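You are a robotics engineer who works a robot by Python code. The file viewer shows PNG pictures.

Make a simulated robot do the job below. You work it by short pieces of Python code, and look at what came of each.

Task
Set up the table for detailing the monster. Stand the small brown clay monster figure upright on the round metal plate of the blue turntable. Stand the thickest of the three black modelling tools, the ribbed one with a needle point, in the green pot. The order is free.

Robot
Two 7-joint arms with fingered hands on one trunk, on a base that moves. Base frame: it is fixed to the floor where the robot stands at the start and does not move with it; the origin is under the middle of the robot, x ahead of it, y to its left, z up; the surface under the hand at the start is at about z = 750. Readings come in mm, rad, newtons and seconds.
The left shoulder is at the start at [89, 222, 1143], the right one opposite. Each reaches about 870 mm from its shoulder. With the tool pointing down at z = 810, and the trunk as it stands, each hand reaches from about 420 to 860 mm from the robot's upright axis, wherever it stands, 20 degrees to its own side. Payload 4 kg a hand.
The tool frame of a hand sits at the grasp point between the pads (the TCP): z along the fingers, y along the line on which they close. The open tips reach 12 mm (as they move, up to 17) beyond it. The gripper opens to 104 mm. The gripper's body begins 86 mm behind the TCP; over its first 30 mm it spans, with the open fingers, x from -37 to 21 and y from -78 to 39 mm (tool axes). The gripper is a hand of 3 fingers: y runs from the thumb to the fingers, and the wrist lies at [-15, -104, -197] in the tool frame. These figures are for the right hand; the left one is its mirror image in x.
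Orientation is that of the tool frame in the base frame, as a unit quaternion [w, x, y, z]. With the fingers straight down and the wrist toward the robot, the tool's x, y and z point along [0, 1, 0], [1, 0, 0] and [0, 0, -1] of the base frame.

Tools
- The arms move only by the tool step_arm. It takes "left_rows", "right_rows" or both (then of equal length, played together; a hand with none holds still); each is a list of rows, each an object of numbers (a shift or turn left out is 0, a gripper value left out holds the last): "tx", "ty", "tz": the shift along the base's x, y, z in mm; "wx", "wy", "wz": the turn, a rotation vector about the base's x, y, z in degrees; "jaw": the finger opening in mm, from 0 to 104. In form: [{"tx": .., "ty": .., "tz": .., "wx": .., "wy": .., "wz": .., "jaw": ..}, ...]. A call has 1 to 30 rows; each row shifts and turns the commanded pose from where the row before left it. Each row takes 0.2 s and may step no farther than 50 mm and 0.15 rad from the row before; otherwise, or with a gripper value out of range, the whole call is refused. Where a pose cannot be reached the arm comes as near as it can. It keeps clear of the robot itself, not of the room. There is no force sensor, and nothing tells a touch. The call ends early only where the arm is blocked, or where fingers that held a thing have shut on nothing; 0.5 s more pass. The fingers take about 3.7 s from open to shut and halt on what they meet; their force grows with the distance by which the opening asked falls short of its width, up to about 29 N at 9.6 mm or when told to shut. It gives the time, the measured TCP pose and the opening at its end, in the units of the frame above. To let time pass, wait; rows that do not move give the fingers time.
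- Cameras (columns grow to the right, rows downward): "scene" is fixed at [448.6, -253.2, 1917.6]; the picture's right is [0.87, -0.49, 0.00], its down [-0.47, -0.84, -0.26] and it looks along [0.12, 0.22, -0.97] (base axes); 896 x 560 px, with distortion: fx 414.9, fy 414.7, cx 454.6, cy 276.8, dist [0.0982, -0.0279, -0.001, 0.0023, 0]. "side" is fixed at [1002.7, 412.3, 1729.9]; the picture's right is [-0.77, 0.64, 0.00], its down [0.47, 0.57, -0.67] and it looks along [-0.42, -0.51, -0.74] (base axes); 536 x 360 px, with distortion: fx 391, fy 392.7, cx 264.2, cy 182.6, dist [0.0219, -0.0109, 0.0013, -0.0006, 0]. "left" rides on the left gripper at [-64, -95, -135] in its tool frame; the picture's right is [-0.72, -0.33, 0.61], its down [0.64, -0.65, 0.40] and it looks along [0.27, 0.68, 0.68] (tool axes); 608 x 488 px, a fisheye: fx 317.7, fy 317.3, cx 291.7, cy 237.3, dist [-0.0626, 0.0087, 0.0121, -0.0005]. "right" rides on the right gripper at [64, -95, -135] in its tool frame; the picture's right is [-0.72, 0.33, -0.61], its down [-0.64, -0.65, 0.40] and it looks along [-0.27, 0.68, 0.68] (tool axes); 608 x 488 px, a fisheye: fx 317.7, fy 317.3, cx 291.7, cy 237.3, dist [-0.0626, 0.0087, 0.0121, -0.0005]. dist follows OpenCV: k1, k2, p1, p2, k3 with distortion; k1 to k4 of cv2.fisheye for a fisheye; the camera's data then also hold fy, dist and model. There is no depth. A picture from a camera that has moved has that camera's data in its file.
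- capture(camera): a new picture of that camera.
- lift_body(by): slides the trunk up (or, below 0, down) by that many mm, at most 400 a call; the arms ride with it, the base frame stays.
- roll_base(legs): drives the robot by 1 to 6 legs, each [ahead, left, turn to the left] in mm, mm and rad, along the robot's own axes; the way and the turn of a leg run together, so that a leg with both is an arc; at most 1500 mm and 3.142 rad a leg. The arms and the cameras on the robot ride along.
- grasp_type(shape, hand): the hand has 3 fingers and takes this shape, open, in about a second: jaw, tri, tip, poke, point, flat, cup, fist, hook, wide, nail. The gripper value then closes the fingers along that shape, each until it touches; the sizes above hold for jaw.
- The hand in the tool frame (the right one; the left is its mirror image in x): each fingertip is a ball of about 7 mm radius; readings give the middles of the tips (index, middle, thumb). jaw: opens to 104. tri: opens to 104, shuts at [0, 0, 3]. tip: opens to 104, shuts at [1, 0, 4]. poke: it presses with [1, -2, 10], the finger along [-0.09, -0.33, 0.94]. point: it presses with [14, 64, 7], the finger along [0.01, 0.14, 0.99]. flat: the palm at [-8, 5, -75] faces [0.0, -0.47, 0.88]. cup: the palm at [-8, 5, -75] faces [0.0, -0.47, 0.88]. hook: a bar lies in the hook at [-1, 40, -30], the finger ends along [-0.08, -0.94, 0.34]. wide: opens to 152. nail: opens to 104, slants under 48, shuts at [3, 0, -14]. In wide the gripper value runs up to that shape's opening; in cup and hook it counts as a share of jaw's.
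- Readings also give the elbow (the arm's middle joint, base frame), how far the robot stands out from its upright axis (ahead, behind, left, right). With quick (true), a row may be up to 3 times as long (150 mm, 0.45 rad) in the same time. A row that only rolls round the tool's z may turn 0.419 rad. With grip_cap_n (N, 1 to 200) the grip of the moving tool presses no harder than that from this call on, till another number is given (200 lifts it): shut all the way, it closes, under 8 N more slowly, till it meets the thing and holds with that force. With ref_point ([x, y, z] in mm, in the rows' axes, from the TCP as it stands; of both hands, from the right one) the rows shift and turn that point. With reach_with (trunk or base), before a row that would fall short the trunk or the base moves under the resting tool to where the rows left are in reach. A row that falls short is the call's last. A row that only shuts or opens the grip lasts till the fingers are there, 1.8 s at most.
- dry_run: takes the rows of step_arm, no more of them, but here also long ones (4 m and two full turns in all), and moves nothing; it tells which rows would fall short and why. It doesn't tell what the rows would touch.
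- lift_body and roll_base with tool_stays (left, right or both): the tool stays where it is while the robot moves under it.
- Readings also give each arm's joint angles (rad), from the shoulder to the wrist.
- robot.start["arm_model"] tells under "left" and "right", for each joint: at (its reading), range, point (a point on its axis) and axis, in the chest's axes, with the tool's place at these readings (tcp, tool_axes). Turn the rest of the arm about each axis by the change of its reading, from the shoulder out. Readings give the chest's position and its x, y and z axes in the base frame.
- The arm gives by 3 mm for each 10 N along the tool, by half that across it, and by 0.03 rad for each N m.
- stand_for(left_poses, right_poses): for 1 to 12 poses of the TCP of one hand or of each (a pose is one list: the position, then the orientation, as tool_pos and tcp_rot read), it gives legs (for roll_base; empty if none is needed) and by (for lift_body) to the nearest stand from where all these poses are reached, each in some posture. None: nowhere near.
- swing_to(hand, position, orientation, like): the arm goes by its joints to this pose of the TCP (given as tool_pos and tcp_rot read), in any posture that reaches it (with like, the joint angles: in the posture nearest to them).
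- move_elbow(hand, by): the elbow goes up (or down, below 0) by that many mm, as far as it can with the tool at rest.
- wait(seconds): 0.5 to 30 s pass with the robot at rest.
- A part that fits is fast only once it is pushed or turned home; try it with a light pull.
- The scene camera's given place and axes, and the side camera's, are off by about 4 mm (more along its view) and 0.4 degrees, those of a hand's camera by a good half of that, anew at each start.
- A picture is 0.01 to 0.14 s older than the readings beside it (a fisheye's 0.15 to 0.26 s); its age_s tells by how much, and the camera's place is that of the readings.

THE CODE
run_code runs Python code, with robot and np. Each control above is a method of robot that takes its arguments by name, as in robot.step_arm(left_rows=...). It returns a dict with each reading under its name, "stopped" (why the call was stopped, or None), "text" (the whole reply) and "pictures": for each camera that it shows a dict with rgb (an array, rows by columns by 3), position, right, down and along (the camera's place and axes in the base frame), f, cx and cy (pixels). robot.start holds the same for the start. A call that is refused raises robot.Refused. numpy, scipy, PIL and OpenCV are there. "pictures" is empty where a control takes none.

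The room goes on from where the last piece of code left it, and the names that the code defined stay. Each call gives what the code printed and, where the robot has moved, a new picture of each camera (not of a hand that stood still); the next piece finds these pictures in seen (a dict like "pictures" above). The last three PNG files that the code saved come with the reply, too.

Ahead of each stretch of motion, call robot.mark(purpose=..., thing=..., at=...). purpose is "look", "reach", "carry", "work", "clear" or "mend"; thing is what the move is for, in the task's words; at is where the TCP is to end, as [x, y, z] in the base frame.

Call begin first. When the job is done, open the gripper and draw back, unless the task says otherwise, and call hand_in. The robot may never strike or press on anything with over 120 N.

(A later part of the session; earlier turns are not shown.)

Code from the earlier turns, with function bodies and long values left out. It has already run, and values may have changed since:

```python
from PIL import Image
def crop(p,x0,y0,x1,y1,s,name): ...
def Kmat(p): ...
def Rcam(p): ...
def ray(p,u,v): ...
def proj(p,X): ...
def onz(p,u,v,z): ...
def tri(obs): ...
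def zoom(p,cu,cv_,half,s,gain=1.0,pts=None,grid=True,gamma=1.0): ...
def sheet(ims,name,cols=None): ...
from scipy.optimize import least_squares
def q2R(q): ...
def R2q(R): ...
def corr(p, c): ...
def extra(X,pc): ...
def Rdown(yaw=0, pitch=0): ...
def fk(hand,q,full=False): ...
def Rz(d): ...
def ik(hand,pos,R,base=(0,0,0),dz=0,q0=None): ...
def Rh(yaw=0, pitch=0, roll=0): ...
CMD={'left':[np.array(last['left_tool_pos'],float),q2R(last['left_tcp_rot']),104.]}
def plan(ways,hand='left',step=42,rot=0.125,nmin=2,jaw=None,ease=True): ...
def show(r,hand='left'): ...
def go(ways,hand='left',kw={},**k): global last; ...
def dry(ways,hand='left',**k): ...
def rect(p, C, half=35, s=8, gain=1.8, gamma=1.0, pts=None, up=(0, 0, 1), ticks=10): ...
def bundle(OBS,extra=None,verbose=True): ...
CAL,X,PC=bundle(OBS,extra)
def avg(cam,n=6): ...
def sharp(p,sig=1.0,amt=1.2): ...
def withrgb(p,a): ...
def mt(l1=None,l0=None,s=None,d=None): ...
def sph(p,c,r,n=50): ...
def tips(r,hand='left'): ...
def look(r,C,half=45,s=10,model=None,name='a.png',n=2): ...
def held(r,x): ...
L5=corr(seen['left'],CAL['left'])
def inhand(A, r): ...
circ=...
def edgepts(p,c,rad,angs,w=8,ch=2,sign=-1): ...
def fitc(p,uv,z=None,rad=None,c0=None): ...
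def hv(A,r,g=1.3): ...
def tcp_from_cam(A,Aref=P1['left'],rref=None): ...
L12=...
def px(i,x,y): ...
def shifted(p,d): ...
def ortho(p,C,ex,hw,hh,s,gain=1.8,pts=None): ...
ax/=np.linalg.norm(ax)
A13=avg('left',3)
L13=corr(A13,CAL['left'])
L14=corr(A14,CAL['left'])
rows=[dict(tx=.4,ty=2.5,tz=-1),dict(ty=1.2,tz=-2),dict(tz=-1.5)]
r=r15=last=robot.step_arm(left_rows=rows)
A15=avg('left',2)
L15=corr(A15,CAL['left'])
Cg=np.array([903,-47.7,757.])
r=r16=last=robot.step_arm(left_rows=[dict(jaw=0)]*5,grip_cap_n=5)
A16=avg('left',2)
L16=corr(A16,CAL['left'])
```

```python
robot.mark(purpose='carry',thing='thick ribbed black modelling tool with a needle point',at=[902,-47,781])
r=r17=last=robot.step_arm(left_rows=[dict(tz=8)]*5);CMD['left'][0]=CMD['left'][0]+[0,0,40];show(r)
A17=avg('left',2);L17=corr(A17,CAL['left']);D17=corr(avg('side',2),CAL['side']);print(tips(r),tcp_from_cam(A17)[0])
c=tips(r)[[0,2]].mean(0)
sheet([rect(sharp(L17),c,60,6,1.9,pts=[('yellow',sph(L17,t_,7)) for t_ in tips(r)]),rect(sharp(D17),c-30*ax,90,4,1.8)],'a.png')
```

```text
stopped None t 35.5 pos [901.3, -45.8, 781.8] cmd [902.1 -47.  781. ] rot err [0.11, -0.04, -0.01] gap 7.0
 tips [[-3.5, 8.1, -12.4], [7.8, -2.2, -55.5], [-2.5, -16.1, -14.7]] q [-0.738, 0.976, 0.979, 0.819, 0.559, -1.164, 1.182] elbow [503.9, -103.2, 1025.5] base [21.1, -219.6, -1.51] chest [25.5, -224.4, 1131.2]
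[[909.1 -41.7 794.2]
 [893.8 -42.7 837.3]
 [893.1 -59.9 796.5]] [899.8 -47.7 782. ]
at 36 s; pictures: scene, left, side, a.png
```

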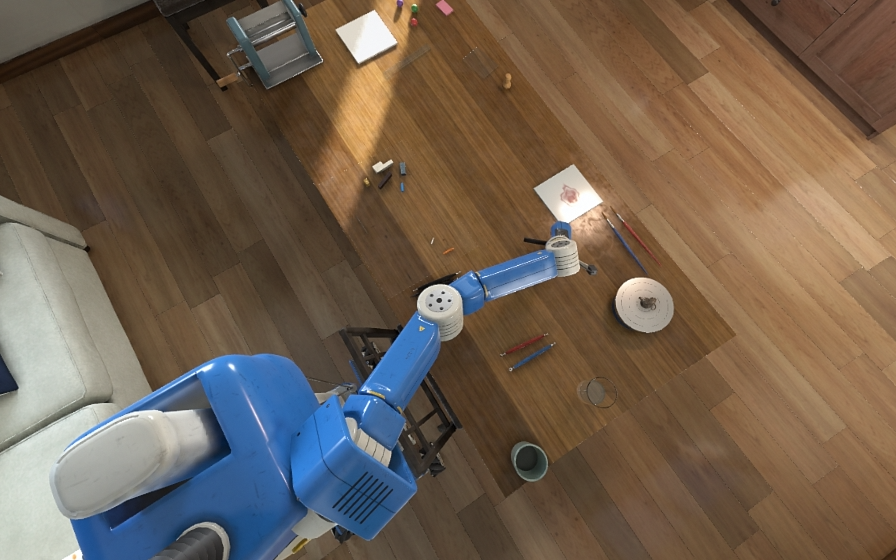

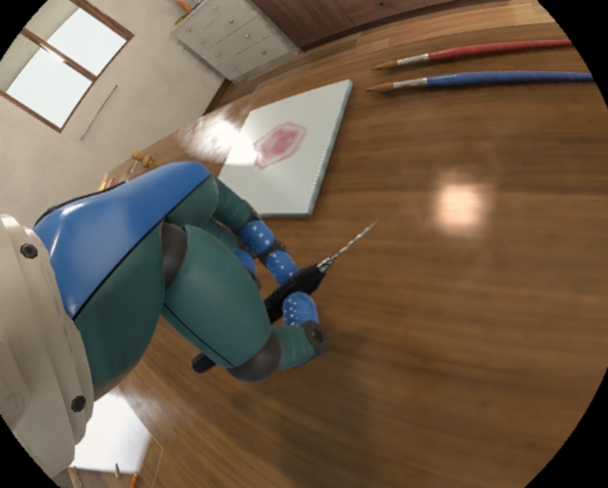

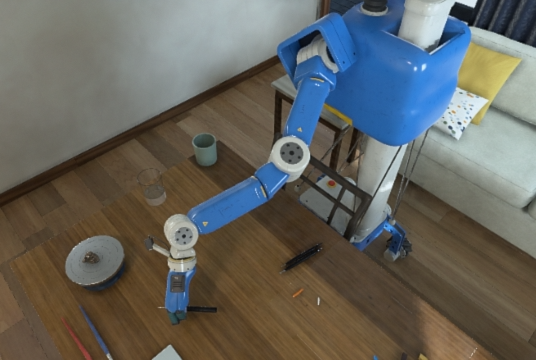

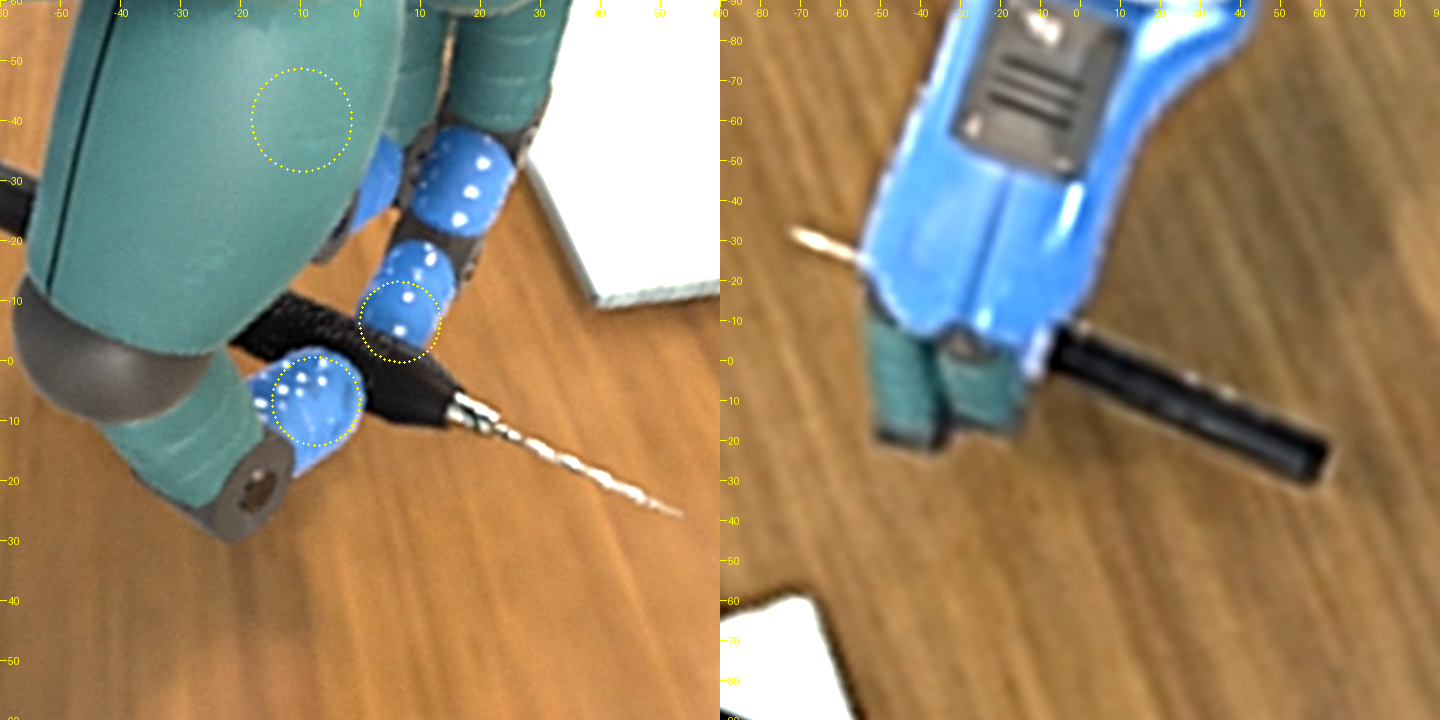

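```python
S17=corr(avg('scene',3),CAL['scene'])
pr=X['potrim']
def potpts(c,ro=42,ri=38,zb=761,rb=34): 
    return [('red',circ(c,ro)[::2]),('yellow',circ(c,ri)[::2]),('cyan',circ([c[0],c[1],zb],rb)[::2]),('magenta',circ([c[0],c[1],755],39)[::3])]
sheet([rect(p,pr-[0,0,30],70,4,1.7,pts=potpts(pr)) for p in(S17,D17,PC['r0'],L5)],'a.png',2)
base=(23,-222,-86.4);q0=np.array(r17['left_joint angles'])
print(ik('left',r17['left_tool_pos'],q2R(r17['left_tcp_rot']),base,0,q0)[:2])
for dz in(0,150):
  for yaw in(-30,-45,-60):
    q=q0
    for pos,R in(([860,-90,900],Rh(35,0,-20)),([700,-330,975],Rh(0,0,-60)),([525,-495,965],Rh(yaw,0,-70)),([522,-500,850],Rh(yaw,0,-63))):
        q,e,pts=ik('left',pos,R,base,dz,q);print(dz,yaw,pos,round(e,1),np.round(q,2).tolist(),'elbow',pts[3],'wrist',pts[5])
```

```text
(array([-0.7,  1. ,  1. ,  0.8,  0.6, -1.2,  1.2]), 6.358047131979416e-05)
0 -30 [860, -90, 900] 0.0 [-0.99, 0.67, 1.32, 1.48, 0.79, -1.15, 1.08] elbow [ 419.   -13.1 1023.9] wrist [ 727.6  -83.  1080.1]
0 -30 [700, -330, 975] 0.0 [-0.78, 0.29, 1.38, 2.1, 1.35, -0.98, 0.85] elbow [329.2 -37.  921.8] wrist [ 595.5 -151.7 1060.5]
0 -30 [525, -495, 965] 0.0 [-0.62, 0.21, 1.06, 2.35, 1.48, -1.0, 0.72] elbow [315.  -86.  875.6] wrist [ 529.8 -277.8 1018.3]
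0 -30 [522, -500, 850] 0.0 [-0.62, 0.08, 0.88, 2.2, 1.36, -0.93, 0.42] elbow [274.5 -95.8 862.4] wrist [ 522.8 -289.7  926.1]
0 -45 [860, -90, 900] 0.0 [-0.99, 0.67, 1.32, 1.48, 0.79, -1.15, 1.08] elbow [ 419.   -13.1 1023.9] wrist [ 727.6  -83.  1080.1]
0 -45 [700, -330, 975] 0.0 [-0.78, 0.29, 1.38, 2.1, 1.35, -0.98, 0.85] elbow [329.2 -37.  921.8] wrist [ 595.5 -151.7 1060.5]
0 -45 [525, -495, 965] 0.0 [-0.54, 0.33, 1.1, 2.16, 1.72, -1.21, 0.51] elbow [ 359.8 -107.2  876.6] wrist [ 585.8 -286.5 1018.3]
0 -45 [522, -500, 850] 0.0 [-0.53, 0.21, 0.94, 2.03, 1.58, -1.16, 0.22] elbow [ 321.6 -113.8  859.8] wrist [ 577.2 -297.   926.1]
0 -60 [860, -90, 900] 0.0 [-0.99, 0.67, 1.32, 1.48, 0.79, -1.15, 1.08] elbow [ 419.   -13.1 1023.9] wrist [ 727.6  -83.  1080.1]
0 -60 [700, -330, 975] 0.0 [-0.78, 0.29, 1.38, 2.1, 1.35, -0.98, 0.85] elbow [329.2 -37.  921.8] wrist [ 595.5 -151.7 1060.5]
0 -60 [525, -495, 965] 0.0 [-0.44, 0.46, 1.1, 1.96, 1.86, -1.44, 0.37] elbow [ 402.9 -137.9  881.2] wrist [ 637.7 -309.3 1018.3]
0 -60 [522, -500, 850] 0.0 [-0.45, 0.35, 0.96, 1.85, 1.7, -1.4, 0.08] elbow [ 368.4 -139.5  862.6] wrist [ 627.9 -318.3  926.1]
150 -30 [860, -90, 900] 0.0 [-0.85, 0.6, 1.06, 1.27, 0.67, -0.83, 1.11] elbow [ 412.5  -37.7 1124.6] wrist [ 727.6  -83.  1080.1]
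150 -30 [700, -330, 975] 0.0 [-0.73, 0.14, 1.14, 1.87, 1.43, -0.73, 0.44] elbow [ 288.7  -57.7 1041.9] wrist [ 595.6 -151.7 1060.5]
150 -30 [525, -495, 965] 0.0 [-0.6, 0.03, 0.86, 2.04, 1.58, -0.88, 0.19] elbow [ 260.7 -102.3 1007.6] wrist [ 529.8 -277.8 1018.3]
150 -30 [522, -500, 850] 0.0 [-0.52, -0.01, 0.8, 1.78, 1.55, -0.83, -0.12] elbow [ 252.1 -129.8  992.8] wrist [ 522.8 -289.7  926.1]
150 -45 [860, -90, 900] 0.0 [-0.85, 0.6, 1.06, 1.27, 0.67, -0.83, 1.11] elbow [ 412.5  -37.7 1124.6] wrist [ 727.6  -83.  1080.1]
150 -45 [700, -330, 975] 0.0 [-0.73, 0.14, 1.14, 1.87, 1.43, -0.73, 0.44] elbow [ 288.7  -57.7 1041.9] wrist [ 595.6 -151.7 1060.5]
150 -45 [525, -495, 965] 0.0 [-0.54, 0.19, 0.9, 1.87, 1.74, -1.13, 0.05] elbow [ 314.1 -115.1 1007.3] wrist [ 585.8 -286.5 1018.3]
150 -45 [522, -500, 850] 0.0 [-0.46, 0.15, 0.82, 1.62, 1.65, -1.08, -0.24] elbow [ 304.5 -140.6  992.7] wrist [ 577.3 -297.1  926.1]
150 -60 [860, -90, 900] 0.0 [-0.85, 0.6, 1.06, 1.27, 0.67, -0.83, 1.11] elbow [ 412.5  -37.7 1124.6] wrist [ 727.6  -83.  1080.1]
150 -60 [700, -330, 975] 0.0 [-0.73, 0.14, 1.14, 1.87, 1.43, -0.73, 0.44] elbow [ 288.7  -57.7 1041.9] wrist [ 595.6 -151.7 1060.5]
150 -60 [525, -495, 965] 0.0 [-0.45, 0.34, 0.9, 1.69, 1.83, -1.37, -0.05] elbow [ 365.5 -138.6 1011.8] wrist [ 637.7 -309.3 1018.3]
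150 -60 [522, -500, 850] 0.0 [-0.39, 0.3, 0.81, 1.44, 1.71, -1.31, -0.35] elbow [ 356.5 -161.9  998.2] wrist [ 627.9 -318.3  926.1]
at 36 s; pictures: a.png
```

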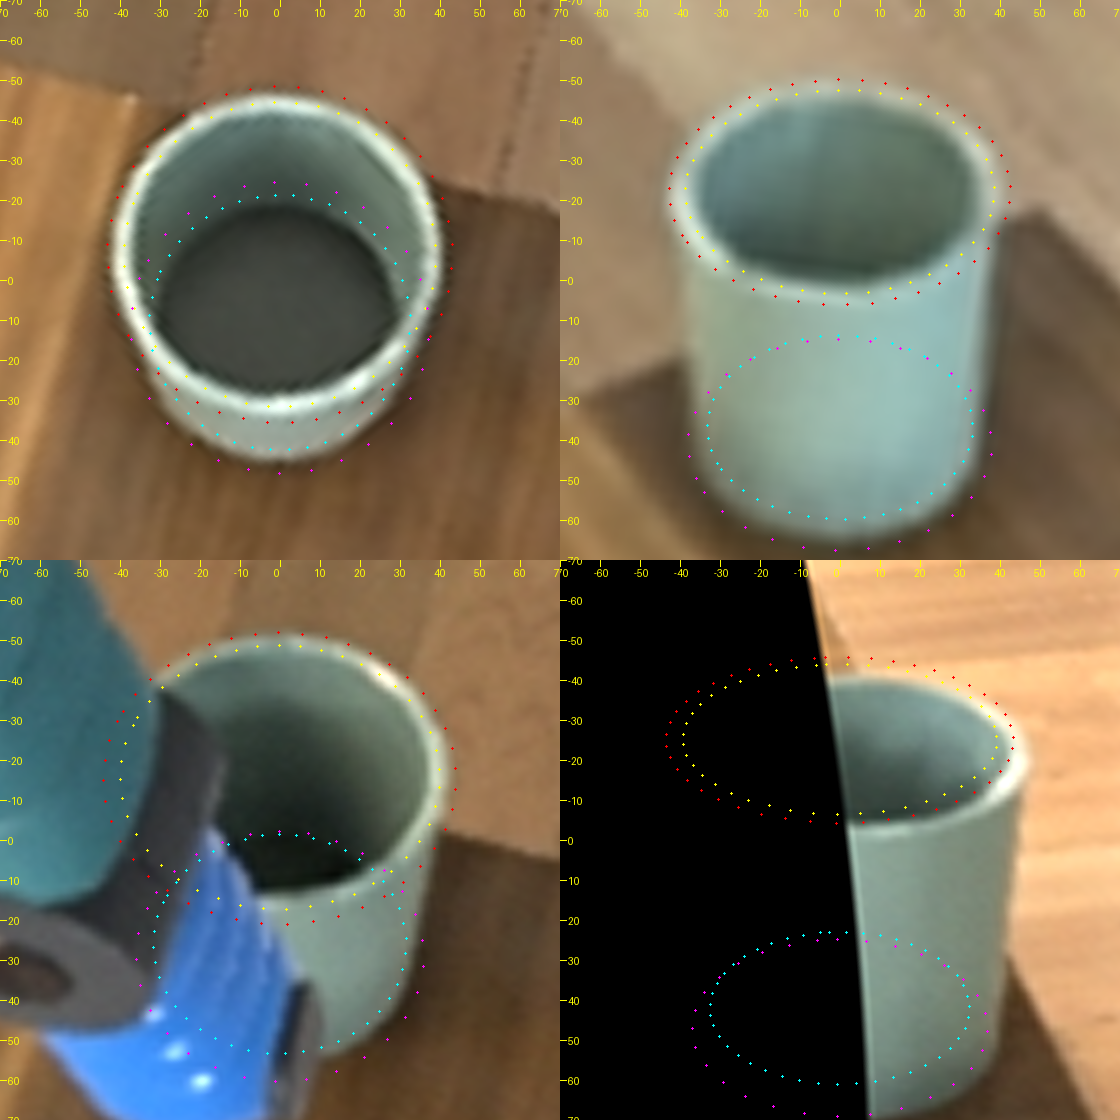

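```python
robot.mark(purpose='carry',thing='thick ribbed black modelling tool with a needle point',at=[520,-500,845])
r=last=robot.lift_body(by=160);CMD['left'][0]=CMD['left'][0]+[0,0,160];show(r)
A18=avg('left',1);r18=r
Rp=Rh(-40,0,-68)
butt_t=np.array([89,-5,-9.])
pp=np.array([533,-487,868])-Rp@butt_t;print(pp,Rp[:,0],Rp[:,2])
W=[([715,-280,962],Rh(5,0,-50)),(pp,Rp)]
d=dry(W+[(pp-[0,0,110],None)],step=32,rot=.1)
Image.fromarray(A18['rgb'].astype(np.uint8)).save('a.png')
```

```text
stopped None t 37.9 pos [900.9, -46.4, 940.3] cmd [902.1 -47.  941. ] rot err [0.0, 0.0, -0.01] gap 7.0
 tips [[-3.5, 8.1, -12.4], [7.8, -2.2, -55.5], [-2.5, -16.1, -14.7]] q [-0.737, 0.981, 0.965, 0.808, 0.567, -1.154, 1.185] elbow [506.9, -104.7, 1184.5] base [21.1, -219.6, -1.51] chest [24.9, -223.8, 1291.3]
[ 510.  -522.1  947.1] [ 0.2  0.3 -0.9] [-0.6 -0.7 -0.4]
Traceback (most recent call last):
  File "code39", line 9, in <module>
    d=dry(W+[(pp-[0,0,110],None)],step=32,rot=.1)
  File "code11", line 35, in dry
    rows,end=plan(ways,hand,**k);r=robot.dry_run(**{hand+'_rows':rows});print(len(rows),'rows',r['text']);return r
                                   ~~~~~~~~~~~~~^^^^^^^^^^^^^^^^^^^^^^^
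Refused: the rows must be a list of 1 to 30 entries
at 38 s; pictures: scene, right, left, side
```

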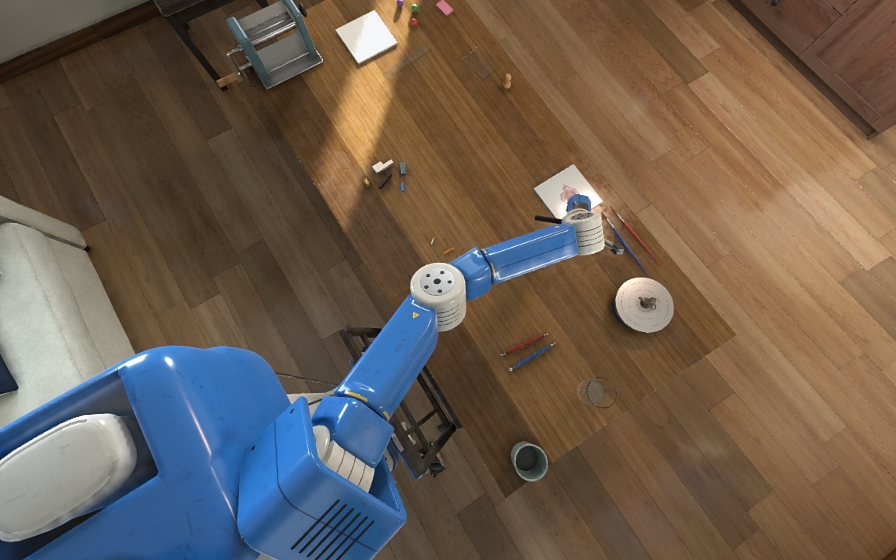

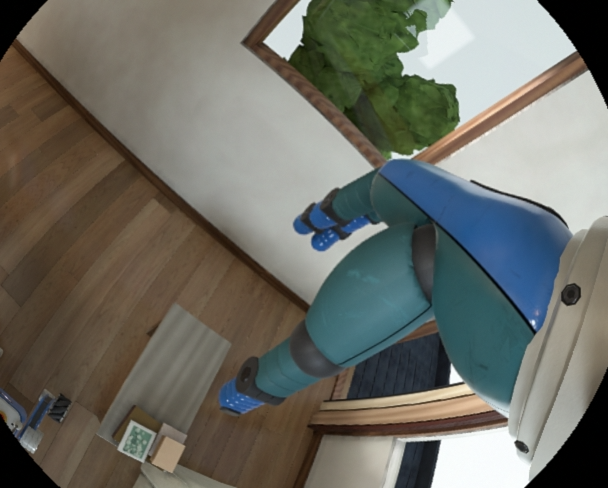

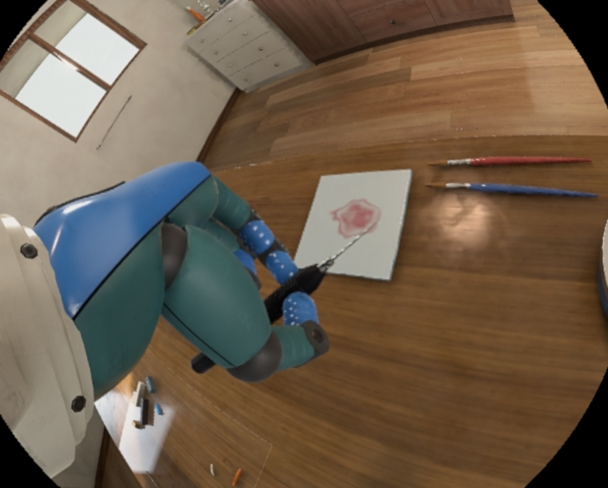

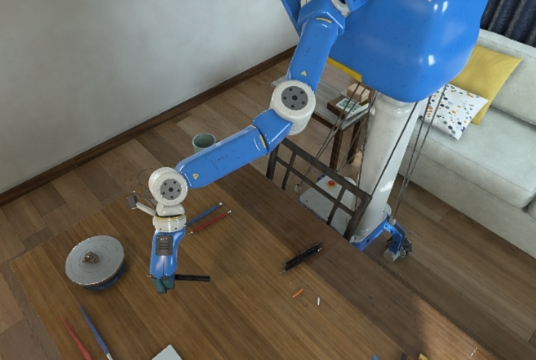

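```python
L18=corr(A18,CAL['left']);S18=shifted(corr(seen['scene'],CAL['scene']),[3,-1,-4]);D18=shifted(corr(seen['side'],CAL['side']),[3,-1,-4])
p18=np.array(r18['left_tool_pos']);R18=q2R(r18['left_tcp_rot'])
b=p18+R18@butt_t
ims=[rect(sharp(p),b,25,8,2,pts=[('red',b)]) for p in(L18,S18,D18)];sheet(ims,'a.png')
o,dd=ray(L18,377.5,222);o=R18.T@(o-p18);dd=R18.T@dd
pin=np.array([-3,-4,-13.])
o2,d2=ray(L18,199,365);d2=R18.T@d2
def f(x):
    a=o+dd*x[0];b_=o+d2*x[1];u=(b_-a)/np.linalg.norm(b_-a);w=pin-a
    return np.r_[np.linalg.norm(a-b_)-149,w-(w@u)*u]
s=least_squares(f,[150,220]);print('tip',o+dd*s.x[0],'butt',o+d2*s.x[1],s.fun)
pp=np.array([542,-476,868])-Rp@butt_t
W=[([715,-275,962],Rh(5,0,-50)),(pp,Rp)]
d=dry(W+[(pp-[0,0,110],None)],step=42,rot=.13)
```

```text
tip [-59.1  -5.7 -17.8] butt [89.4  1.5 -7.1] [-0.  -0.  -1.   0.8]
24 rows every row is in reach
left fingertips at the last pose, as now bent (base frame): [[532.0, -507.0, 845.0], [552.0, -466.0, 850.0], [515.0, -490.0, 845.0]]
at 38 s; pictures: scene, side, a.png
```

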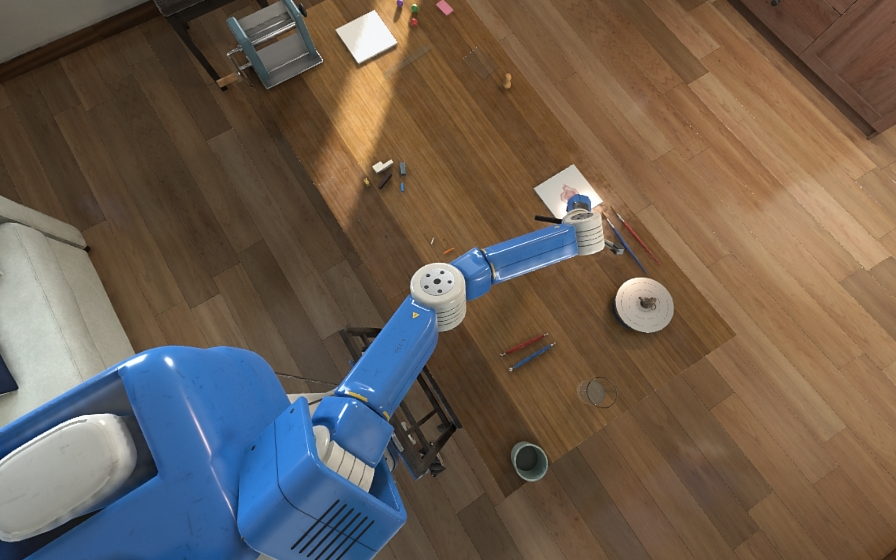

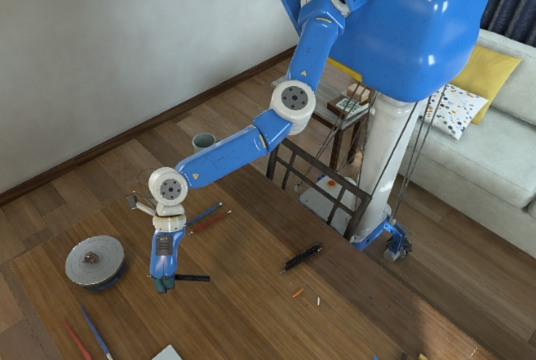

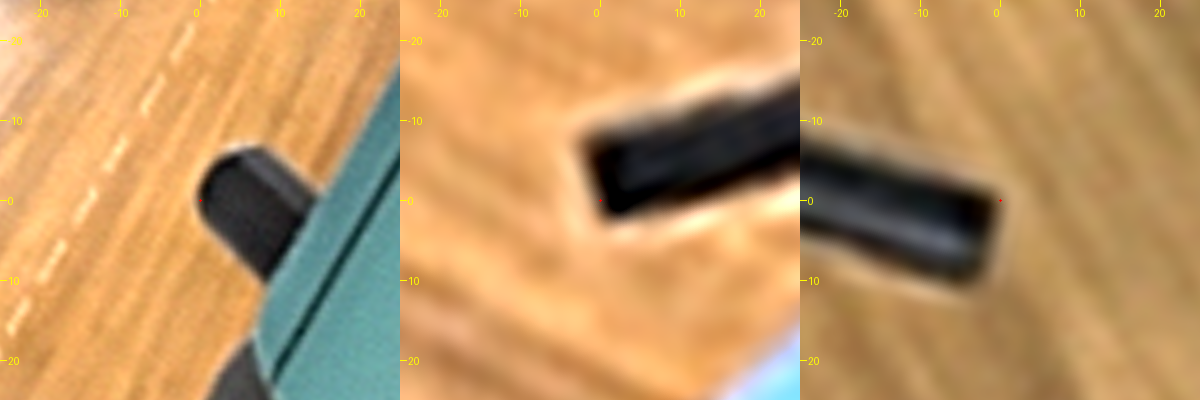

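```python
butt_t=np.array([89,1,-8.]);Rp=Rh(-40,0,-64)
pp=np.array([543,-475,866])-Rp@butt_t
robot.mark(purpose='carry',thing='thick ribbed black modelling tool with a needle point',at=[float(pp[0]),float(pp[1]),840])
W=[([715,-275,958],Rh(5,0,-46)),(pp,Rp)]
r=r19=go(W,step=32,rot=.1)
A19=avg('left',3);L19=corr(A19,CAL['left']);S19=corr(avg('scene',2),CAL['scene']);D19=corr(avg('side',2),CAL['side'])
p19=np.array(r['left_tool_pos']);R19=q2R(r['left_tcp_rot']);b=p19+R19@butt_t;print(b,tcp_from_cam(A19)[0])
pa=np.array([533,-487,837.])
sheet([rect(L19,pa,80,4,1.7,pts=potpts(pa,40,36,757,31.5)+[('red',b)])]+[rect(p,pr+[0,0,20],80,4,1.7,pts=potpts(pr,40,36,761,31.5)+[('red',b+[-3,2,4])]) for p in(S19,D19)],'a.png',2)
```

```text
stopped stopped in row 9 (left hand): the held thing left the tool; the commanded pose is now the measured one t 40.1 pos [759.7, -219.6, 957.6] cmd [ 512.5 -509.8  942.5] rot err [29.23, -3.17, 53.1] gap 0.0
 tips [[-4.3, 4.3, -13.7], [8.7, -3.6, -47.3], [-3.5, -9.0, -14.5]] q [-0.867, 0.314, 1.136, 1.782, 0.96, -0.846, 0.866] elbow [326.3, -19.2, 1100.6] base [21.1, -219.6, -1.51] chest [23.4, -223.6, 1290.7]
[ 738.3 -145.8  912. ] [ 759.  -220.3  958.7]
at 40 s; pictures: scene, left, side, a.png
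```

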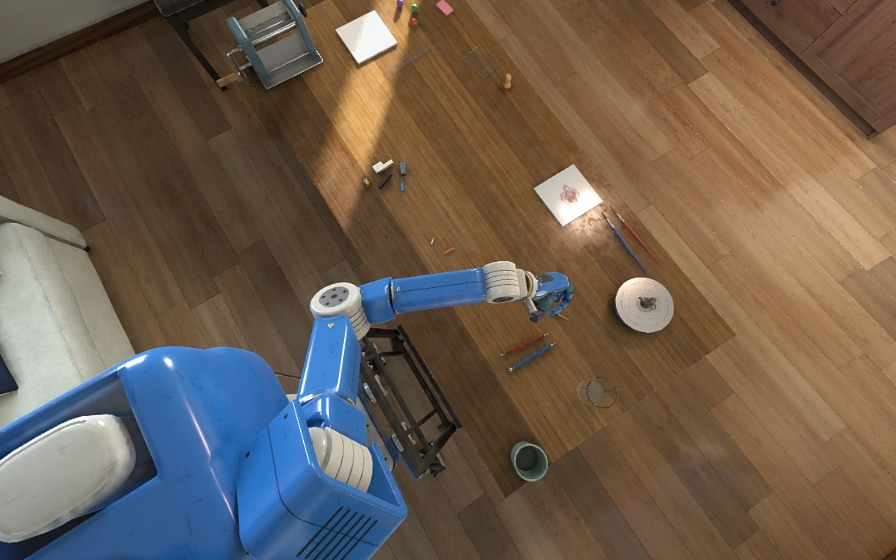

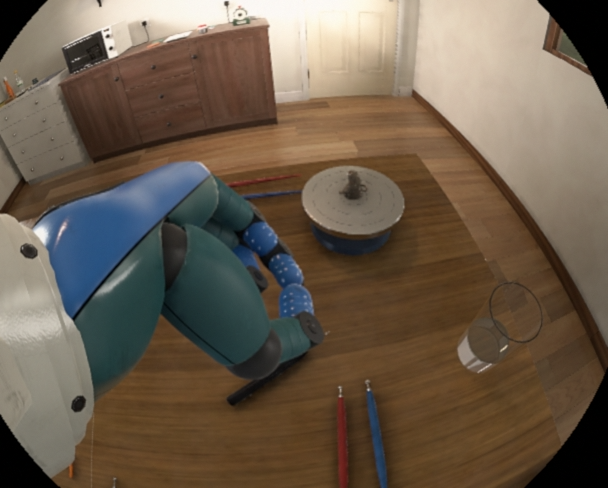

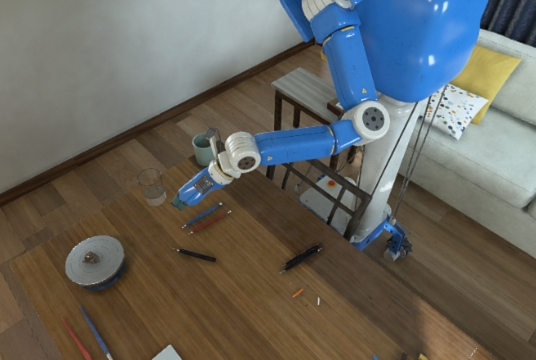

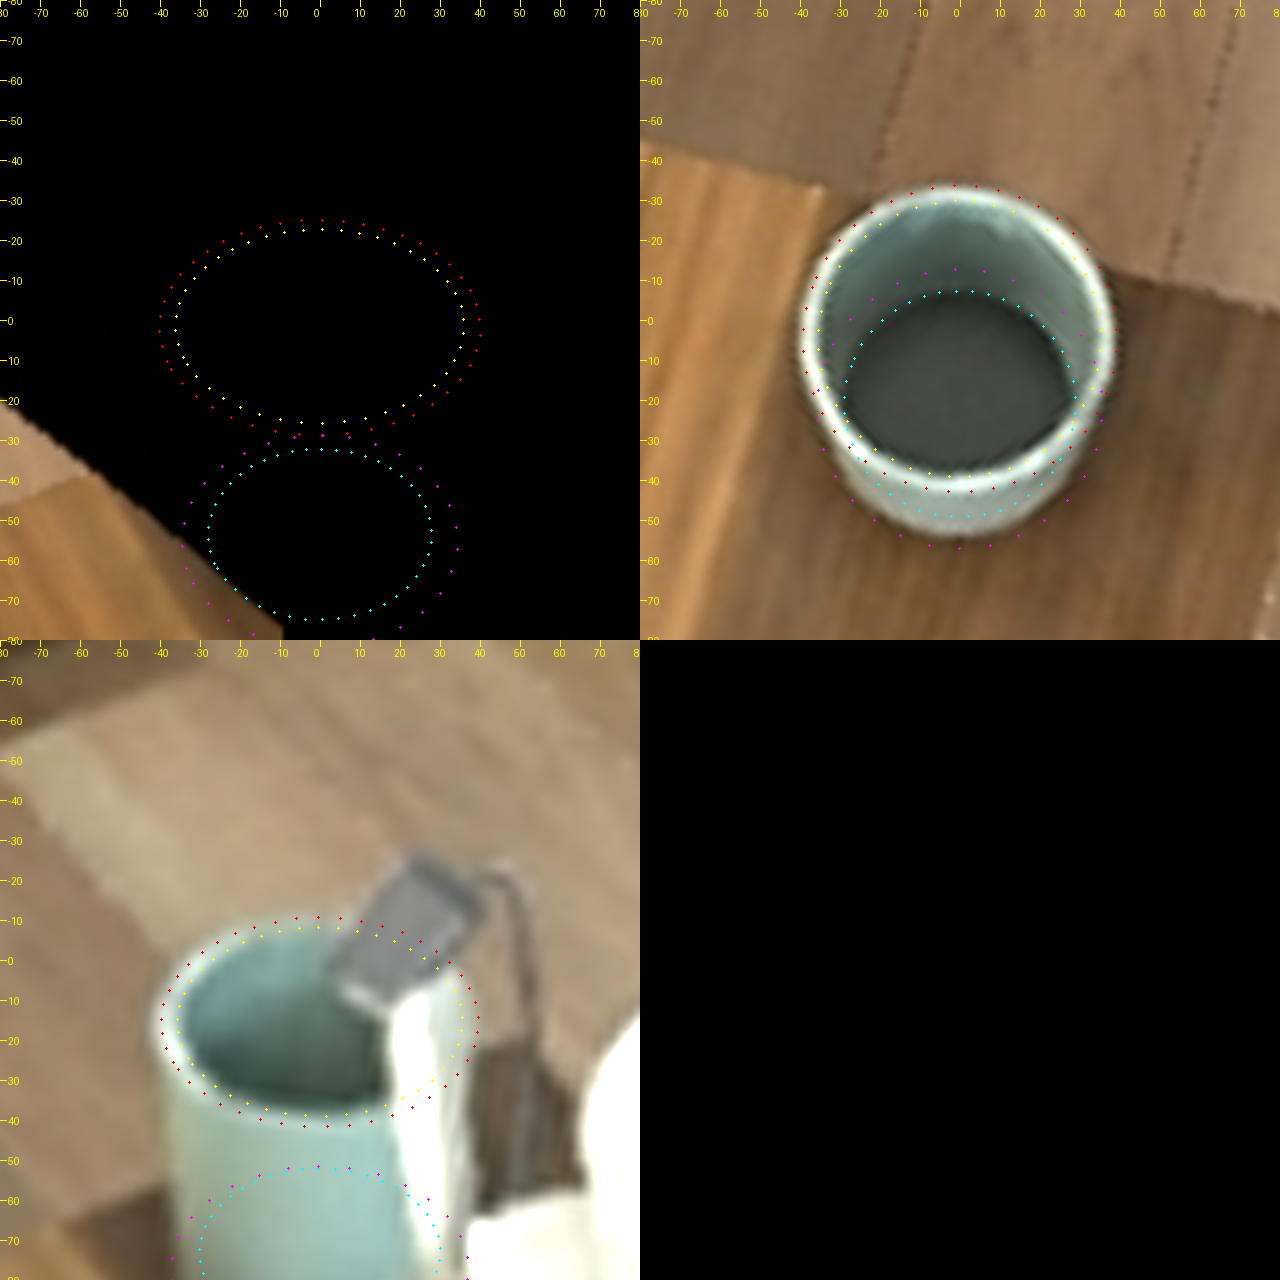

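```python
CMD['left']=[np.array(r19['left_tool_pos'],float),q2R(r19['left_tcp_rot']),0]
L20=corr(avg('left',2),CAL['left']);D20=corr(avg('side',2),CAL['side']);S20=corr(avg('scene',2),CAL['scene'])
sheet([zoom(p,320,275,66,4,1.8) for p in(A16,A17,A18)]+[zoom(p,205,360,22,12,1.8) for p in(A16,A17,A18)],'a.png',3)
c=onz(D20,196,255,762);print(c,onz(D20,216,260.5,762),onz(D20,179,250,762),onz(L20,230,402,757),onz(L20,329,333,757))
sheet([ortho(p,[760,-170,z],[1,0,0],100,130,3,1.8) for p,z in((L19,757),(L20,757),(D20,762),(PC['d0'],762))],'b.png')
rect(sharp(L20),[1007,-307,825],40,8,1.5).save('c.png')
```

```text
[ 774.9 -171.5  762. ] [ 741.  -120.6  762. ] [ 803.7 -216.5  762. ] [ 744.5 -132.2  757. ] [ 823.8 -253.8  757. ]
at 40 s; pictures: a.png, c.png
```

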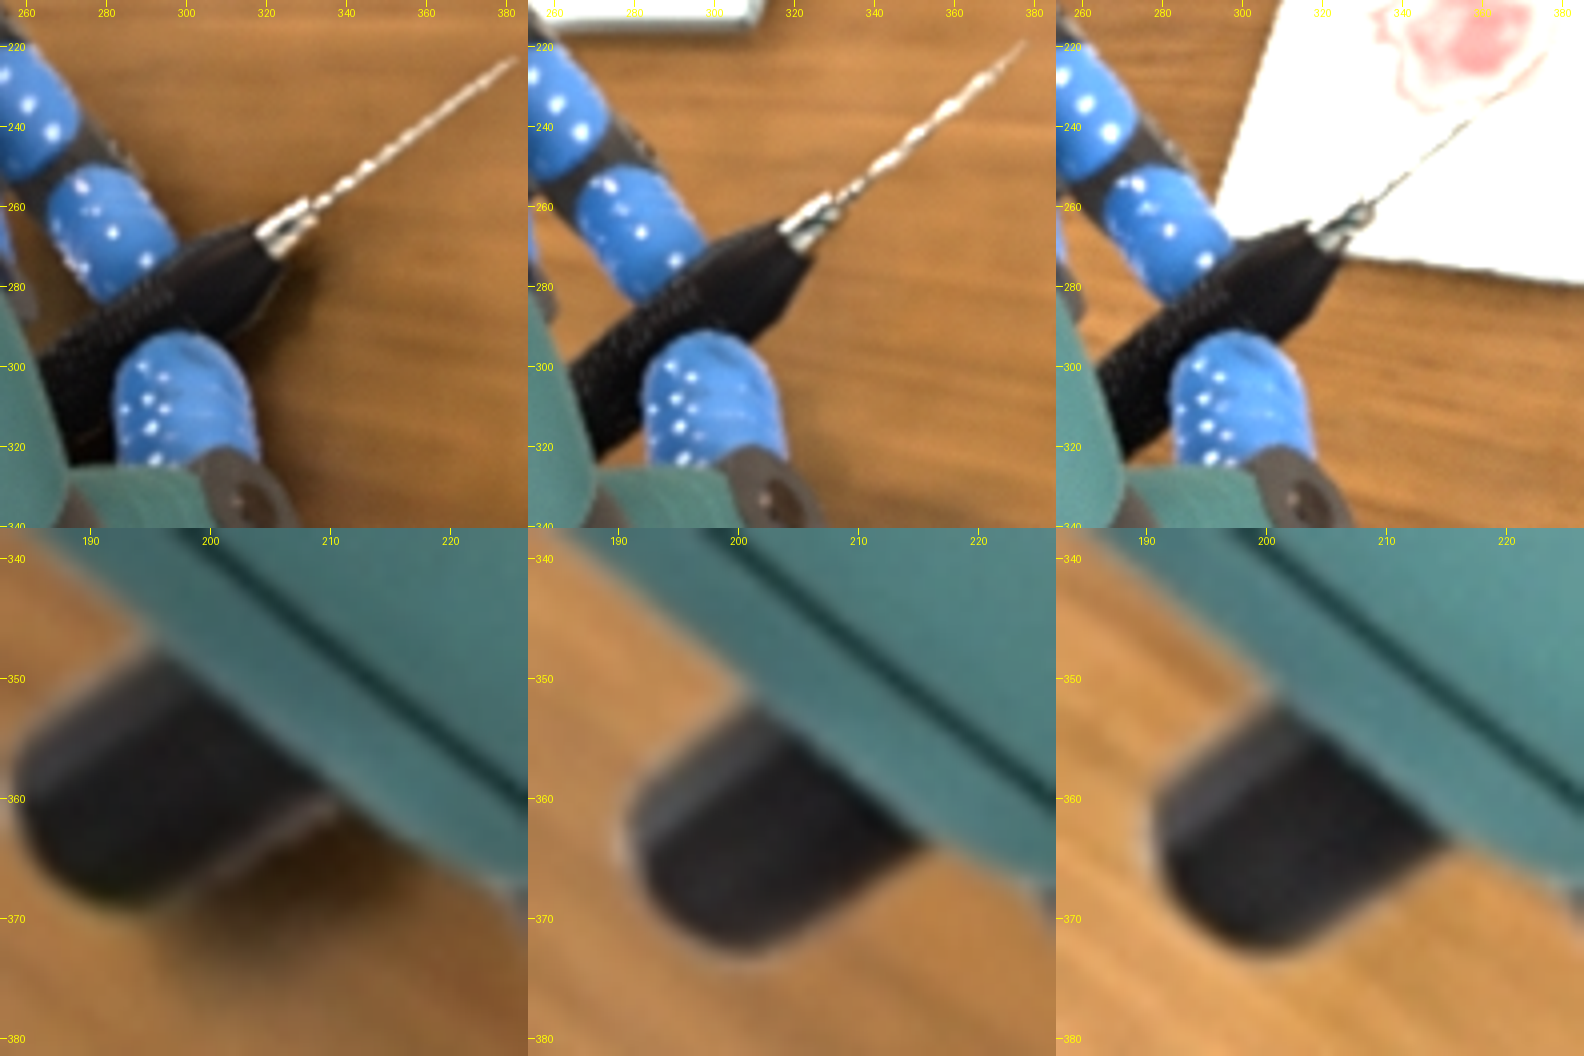

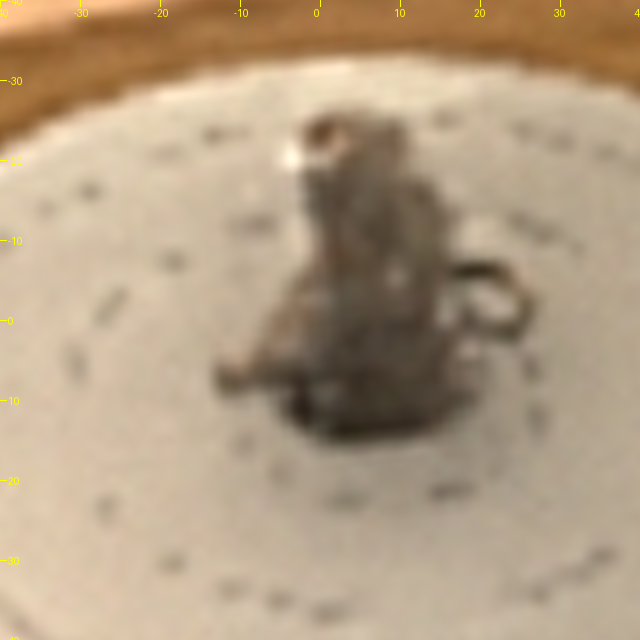

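```python
L21=corr(avg('left',2),CAL['left']);D21=corr(avg('side',2),CAL['side'])
print(L19['position'],L20['position'],L21['position'])
sheet([ortho(p,[760,-190,z],[1,0,0],100,110,3,1.8) for p,z in((L19,757),(L21,757),(D21,762),(PC['d0'],762))],'b2.png',2)
c=np.array([1005,-311,810.]);print(fitc(L21,edgepts(L21,c,75,list(range(0,360,5)),12),rad=74.8,c0=c))
```

```text
[ 668.1 -214.7 1110.9] [ 668.1 -214.7 1110.9] [ 668.1 -214.7 1110.9]
([1000.86, -314.11, 815.36], 0.69, 72)
at 40 s; pictures: b2.png
```

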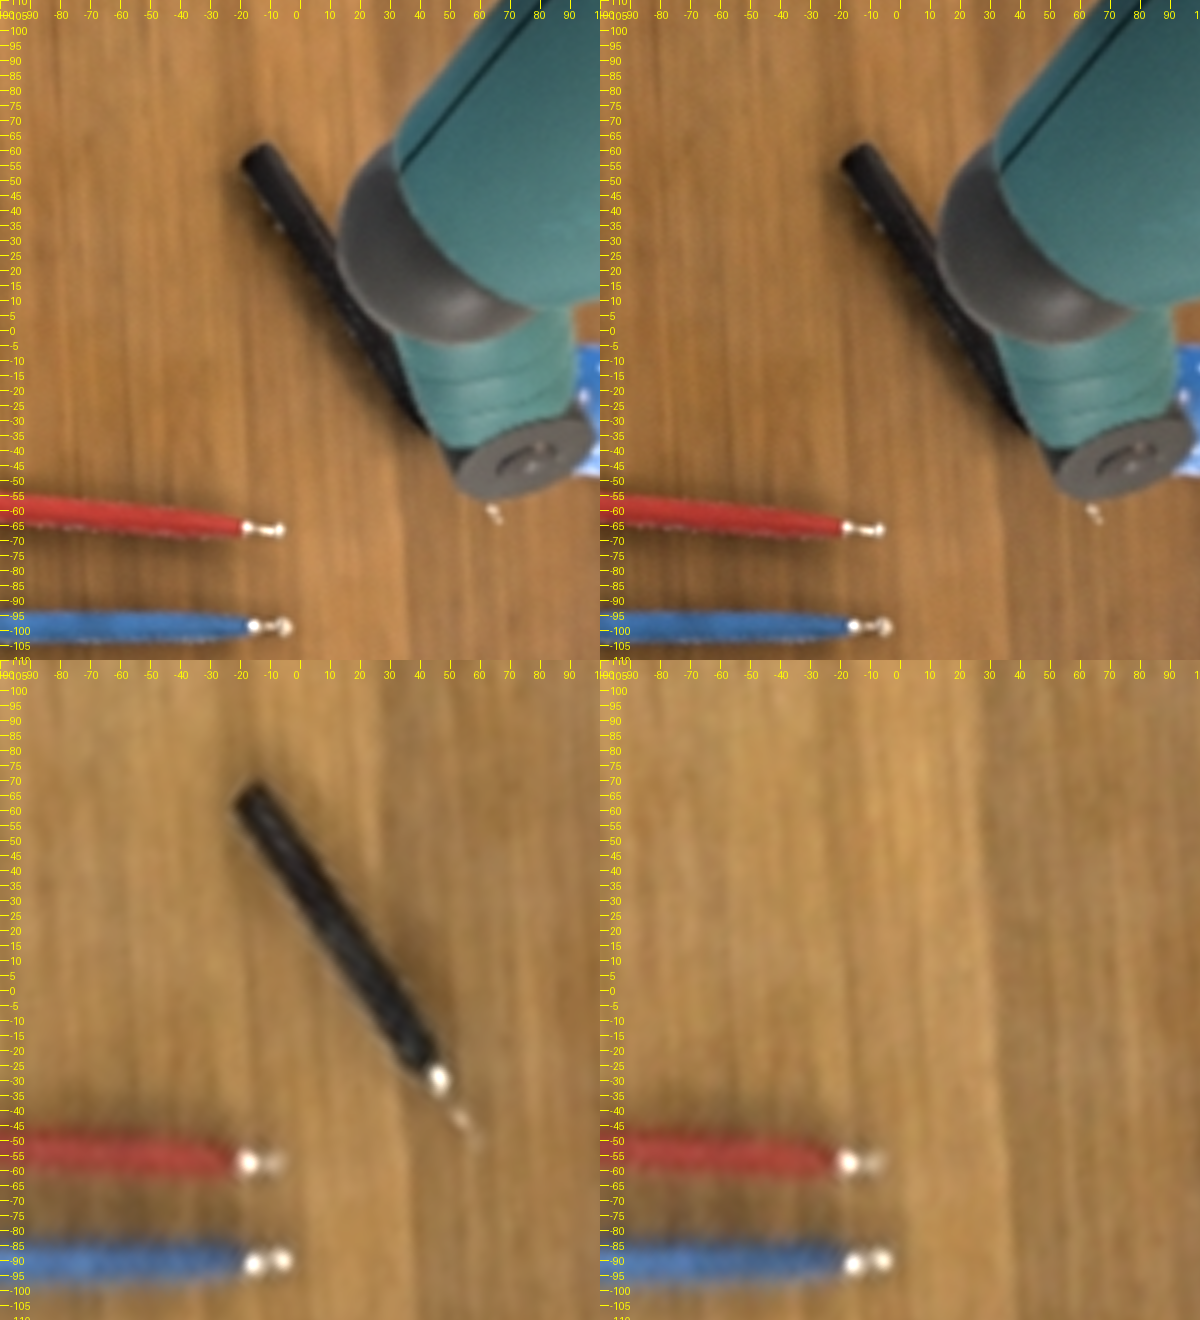

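```python
robot.mark(purpose='mend',thing='thick ribbed black modelling tool with a needle point',at=[796,-200,761])
r=last=robot.grasp_type(shape='jaw',hand='left')
CMD['left']=[np.array(r['left_tool_pos'],float),q2R(r['left_tcp_rot']),104]
ax2=np.array([.555,-.832,0]);Cg=np.array([746,-125,757.])+90*ax2
r=r22=go([([Cg[0],Cg[1],786],Rh(33.7,2))],step=20,rot=.08,jaw=27,kw=dict(grip_cap_n=8))
A22=avg('left',2);L22=corr(A22,CAL['left']);print(tips(r),tcp_from_cam(A22)[0])
ortho(L22,Cg-15*ax2,ax2,85,28,8,2.4).save('a.png')
```

```text
stopped None t 43.6 pos [795.4, -200.0, 786.8] cmd [ 796.  -199.9  786. ] rot err [-0.03, -0.21, -0.32] gap 28.6
 tips [[-6.0, 19.5, 3.1], [9.8, 20.8, 4.8], [-0.3, -20.9, 2.7]] q [-0.501, 0.483, 0.874, 1.326, 0.052, -1.131, 1.237] elbow [402.0, -125.9, 1050.7] base [21.1, -219.7, -1.51] chest [25.2, -224.8, 1289.8]
[[ 815.1 -194.2  784.5]
 [ 807.5 -180.3  782.8]
 [ 778.2 -211.7  783.3]] [ 793.  -200.8  786.7]
at 44 s; pictures: scene, left, side, a.png
```

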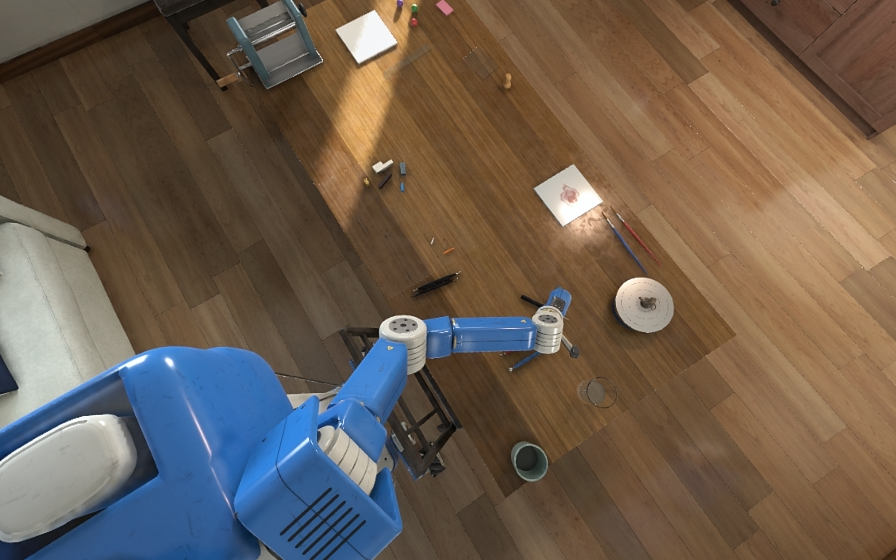

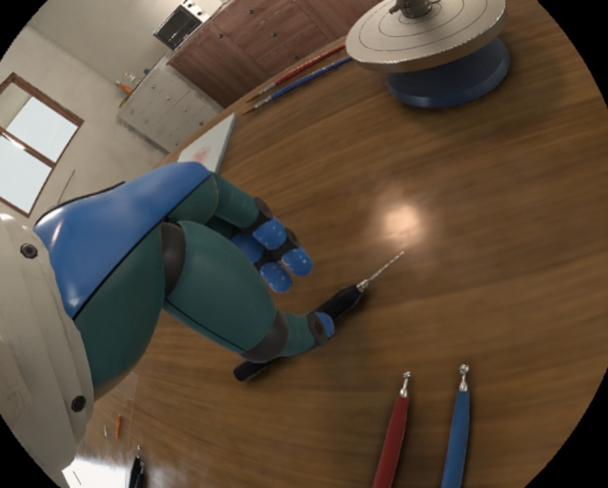

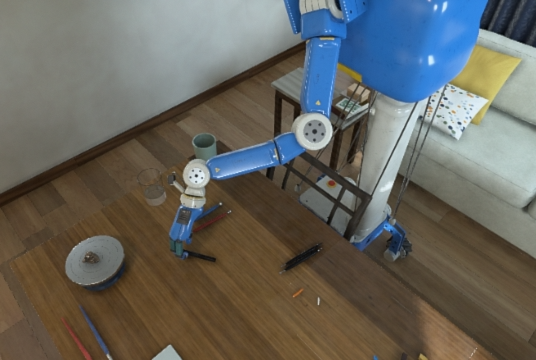

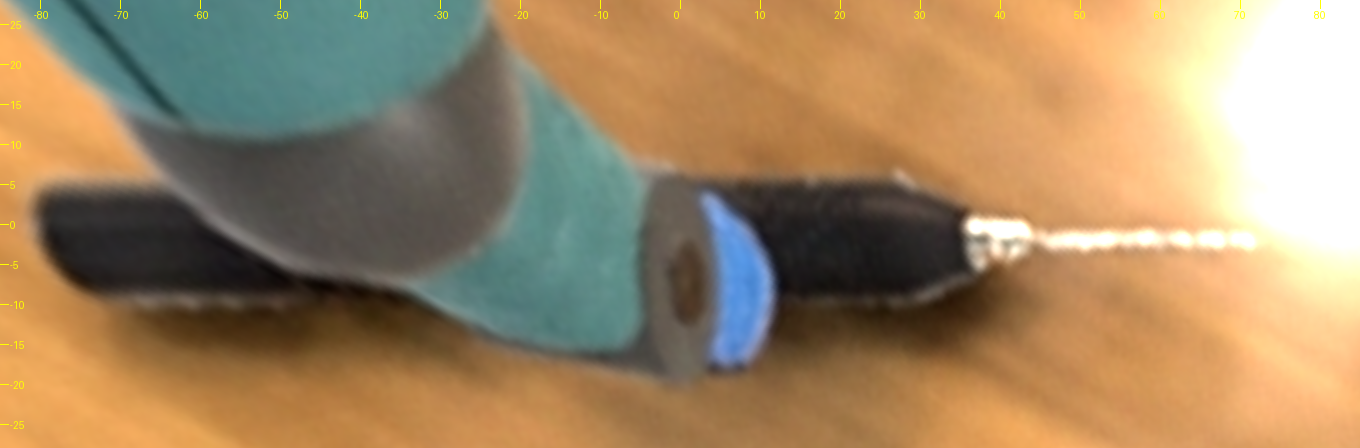

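```python
rows=[dict(tx=-.4,ty=-.3,tz=-8),dict(tx=-.4,ty=-.2,tz=-9),dict(tz=-5.5),dict(tz=-3)]
r=r23=last=robot.step_arm(left_rows=rows);CMD['left'][0]=CMD['left'][0]+[-.8,-.5,-25.5];show(r)
A23=avg('left',2);L23=corr(A23,CAL['left']);print(tips(r),tcp_from_cam(A23)[0])
sheet([ortho(L23,Cg-15*ax2,ax2,85,28,6,2.4),rect(sharp(L23),Cg,40,6,1.9,pts=[('yellow',sph(L23,t_,7)) for t_ in tips(r)])],'a.png',1)
sheet([rect(sharp(p),[1007,-307,820],40,8,1.8) for p in(L22,L23)],'c.png')
```

```text
stopped None t 44.8 pos [793.7, -201.6, 763.0] cmd [ 795.2 -200.4  760.5] rot err [-0.18, -0.26, -0.32] gap 29.0
 tips [[-6.0, 19.5, 3.1], [9.8, 20.8, 4.8], [-0.3, -20.9, 2.7]] q [-0.468, 0.48, 0.859, 1.243, 0.023, -1.063, 1.253] elbow [403.9, -135.4, 1041.1] base [21.1, -219.6, -1.51] chest [22.0, -225.1, 1290.6]
[[ 813.4 -195.8  760.7]
 [ 805.8 -181.9  758.9]
 [ 776.5 -213.3  759.5]] [ 793.4 -201.7  762.6]
at 45 s; pictures: scene, left, side, a.png, c.png
```

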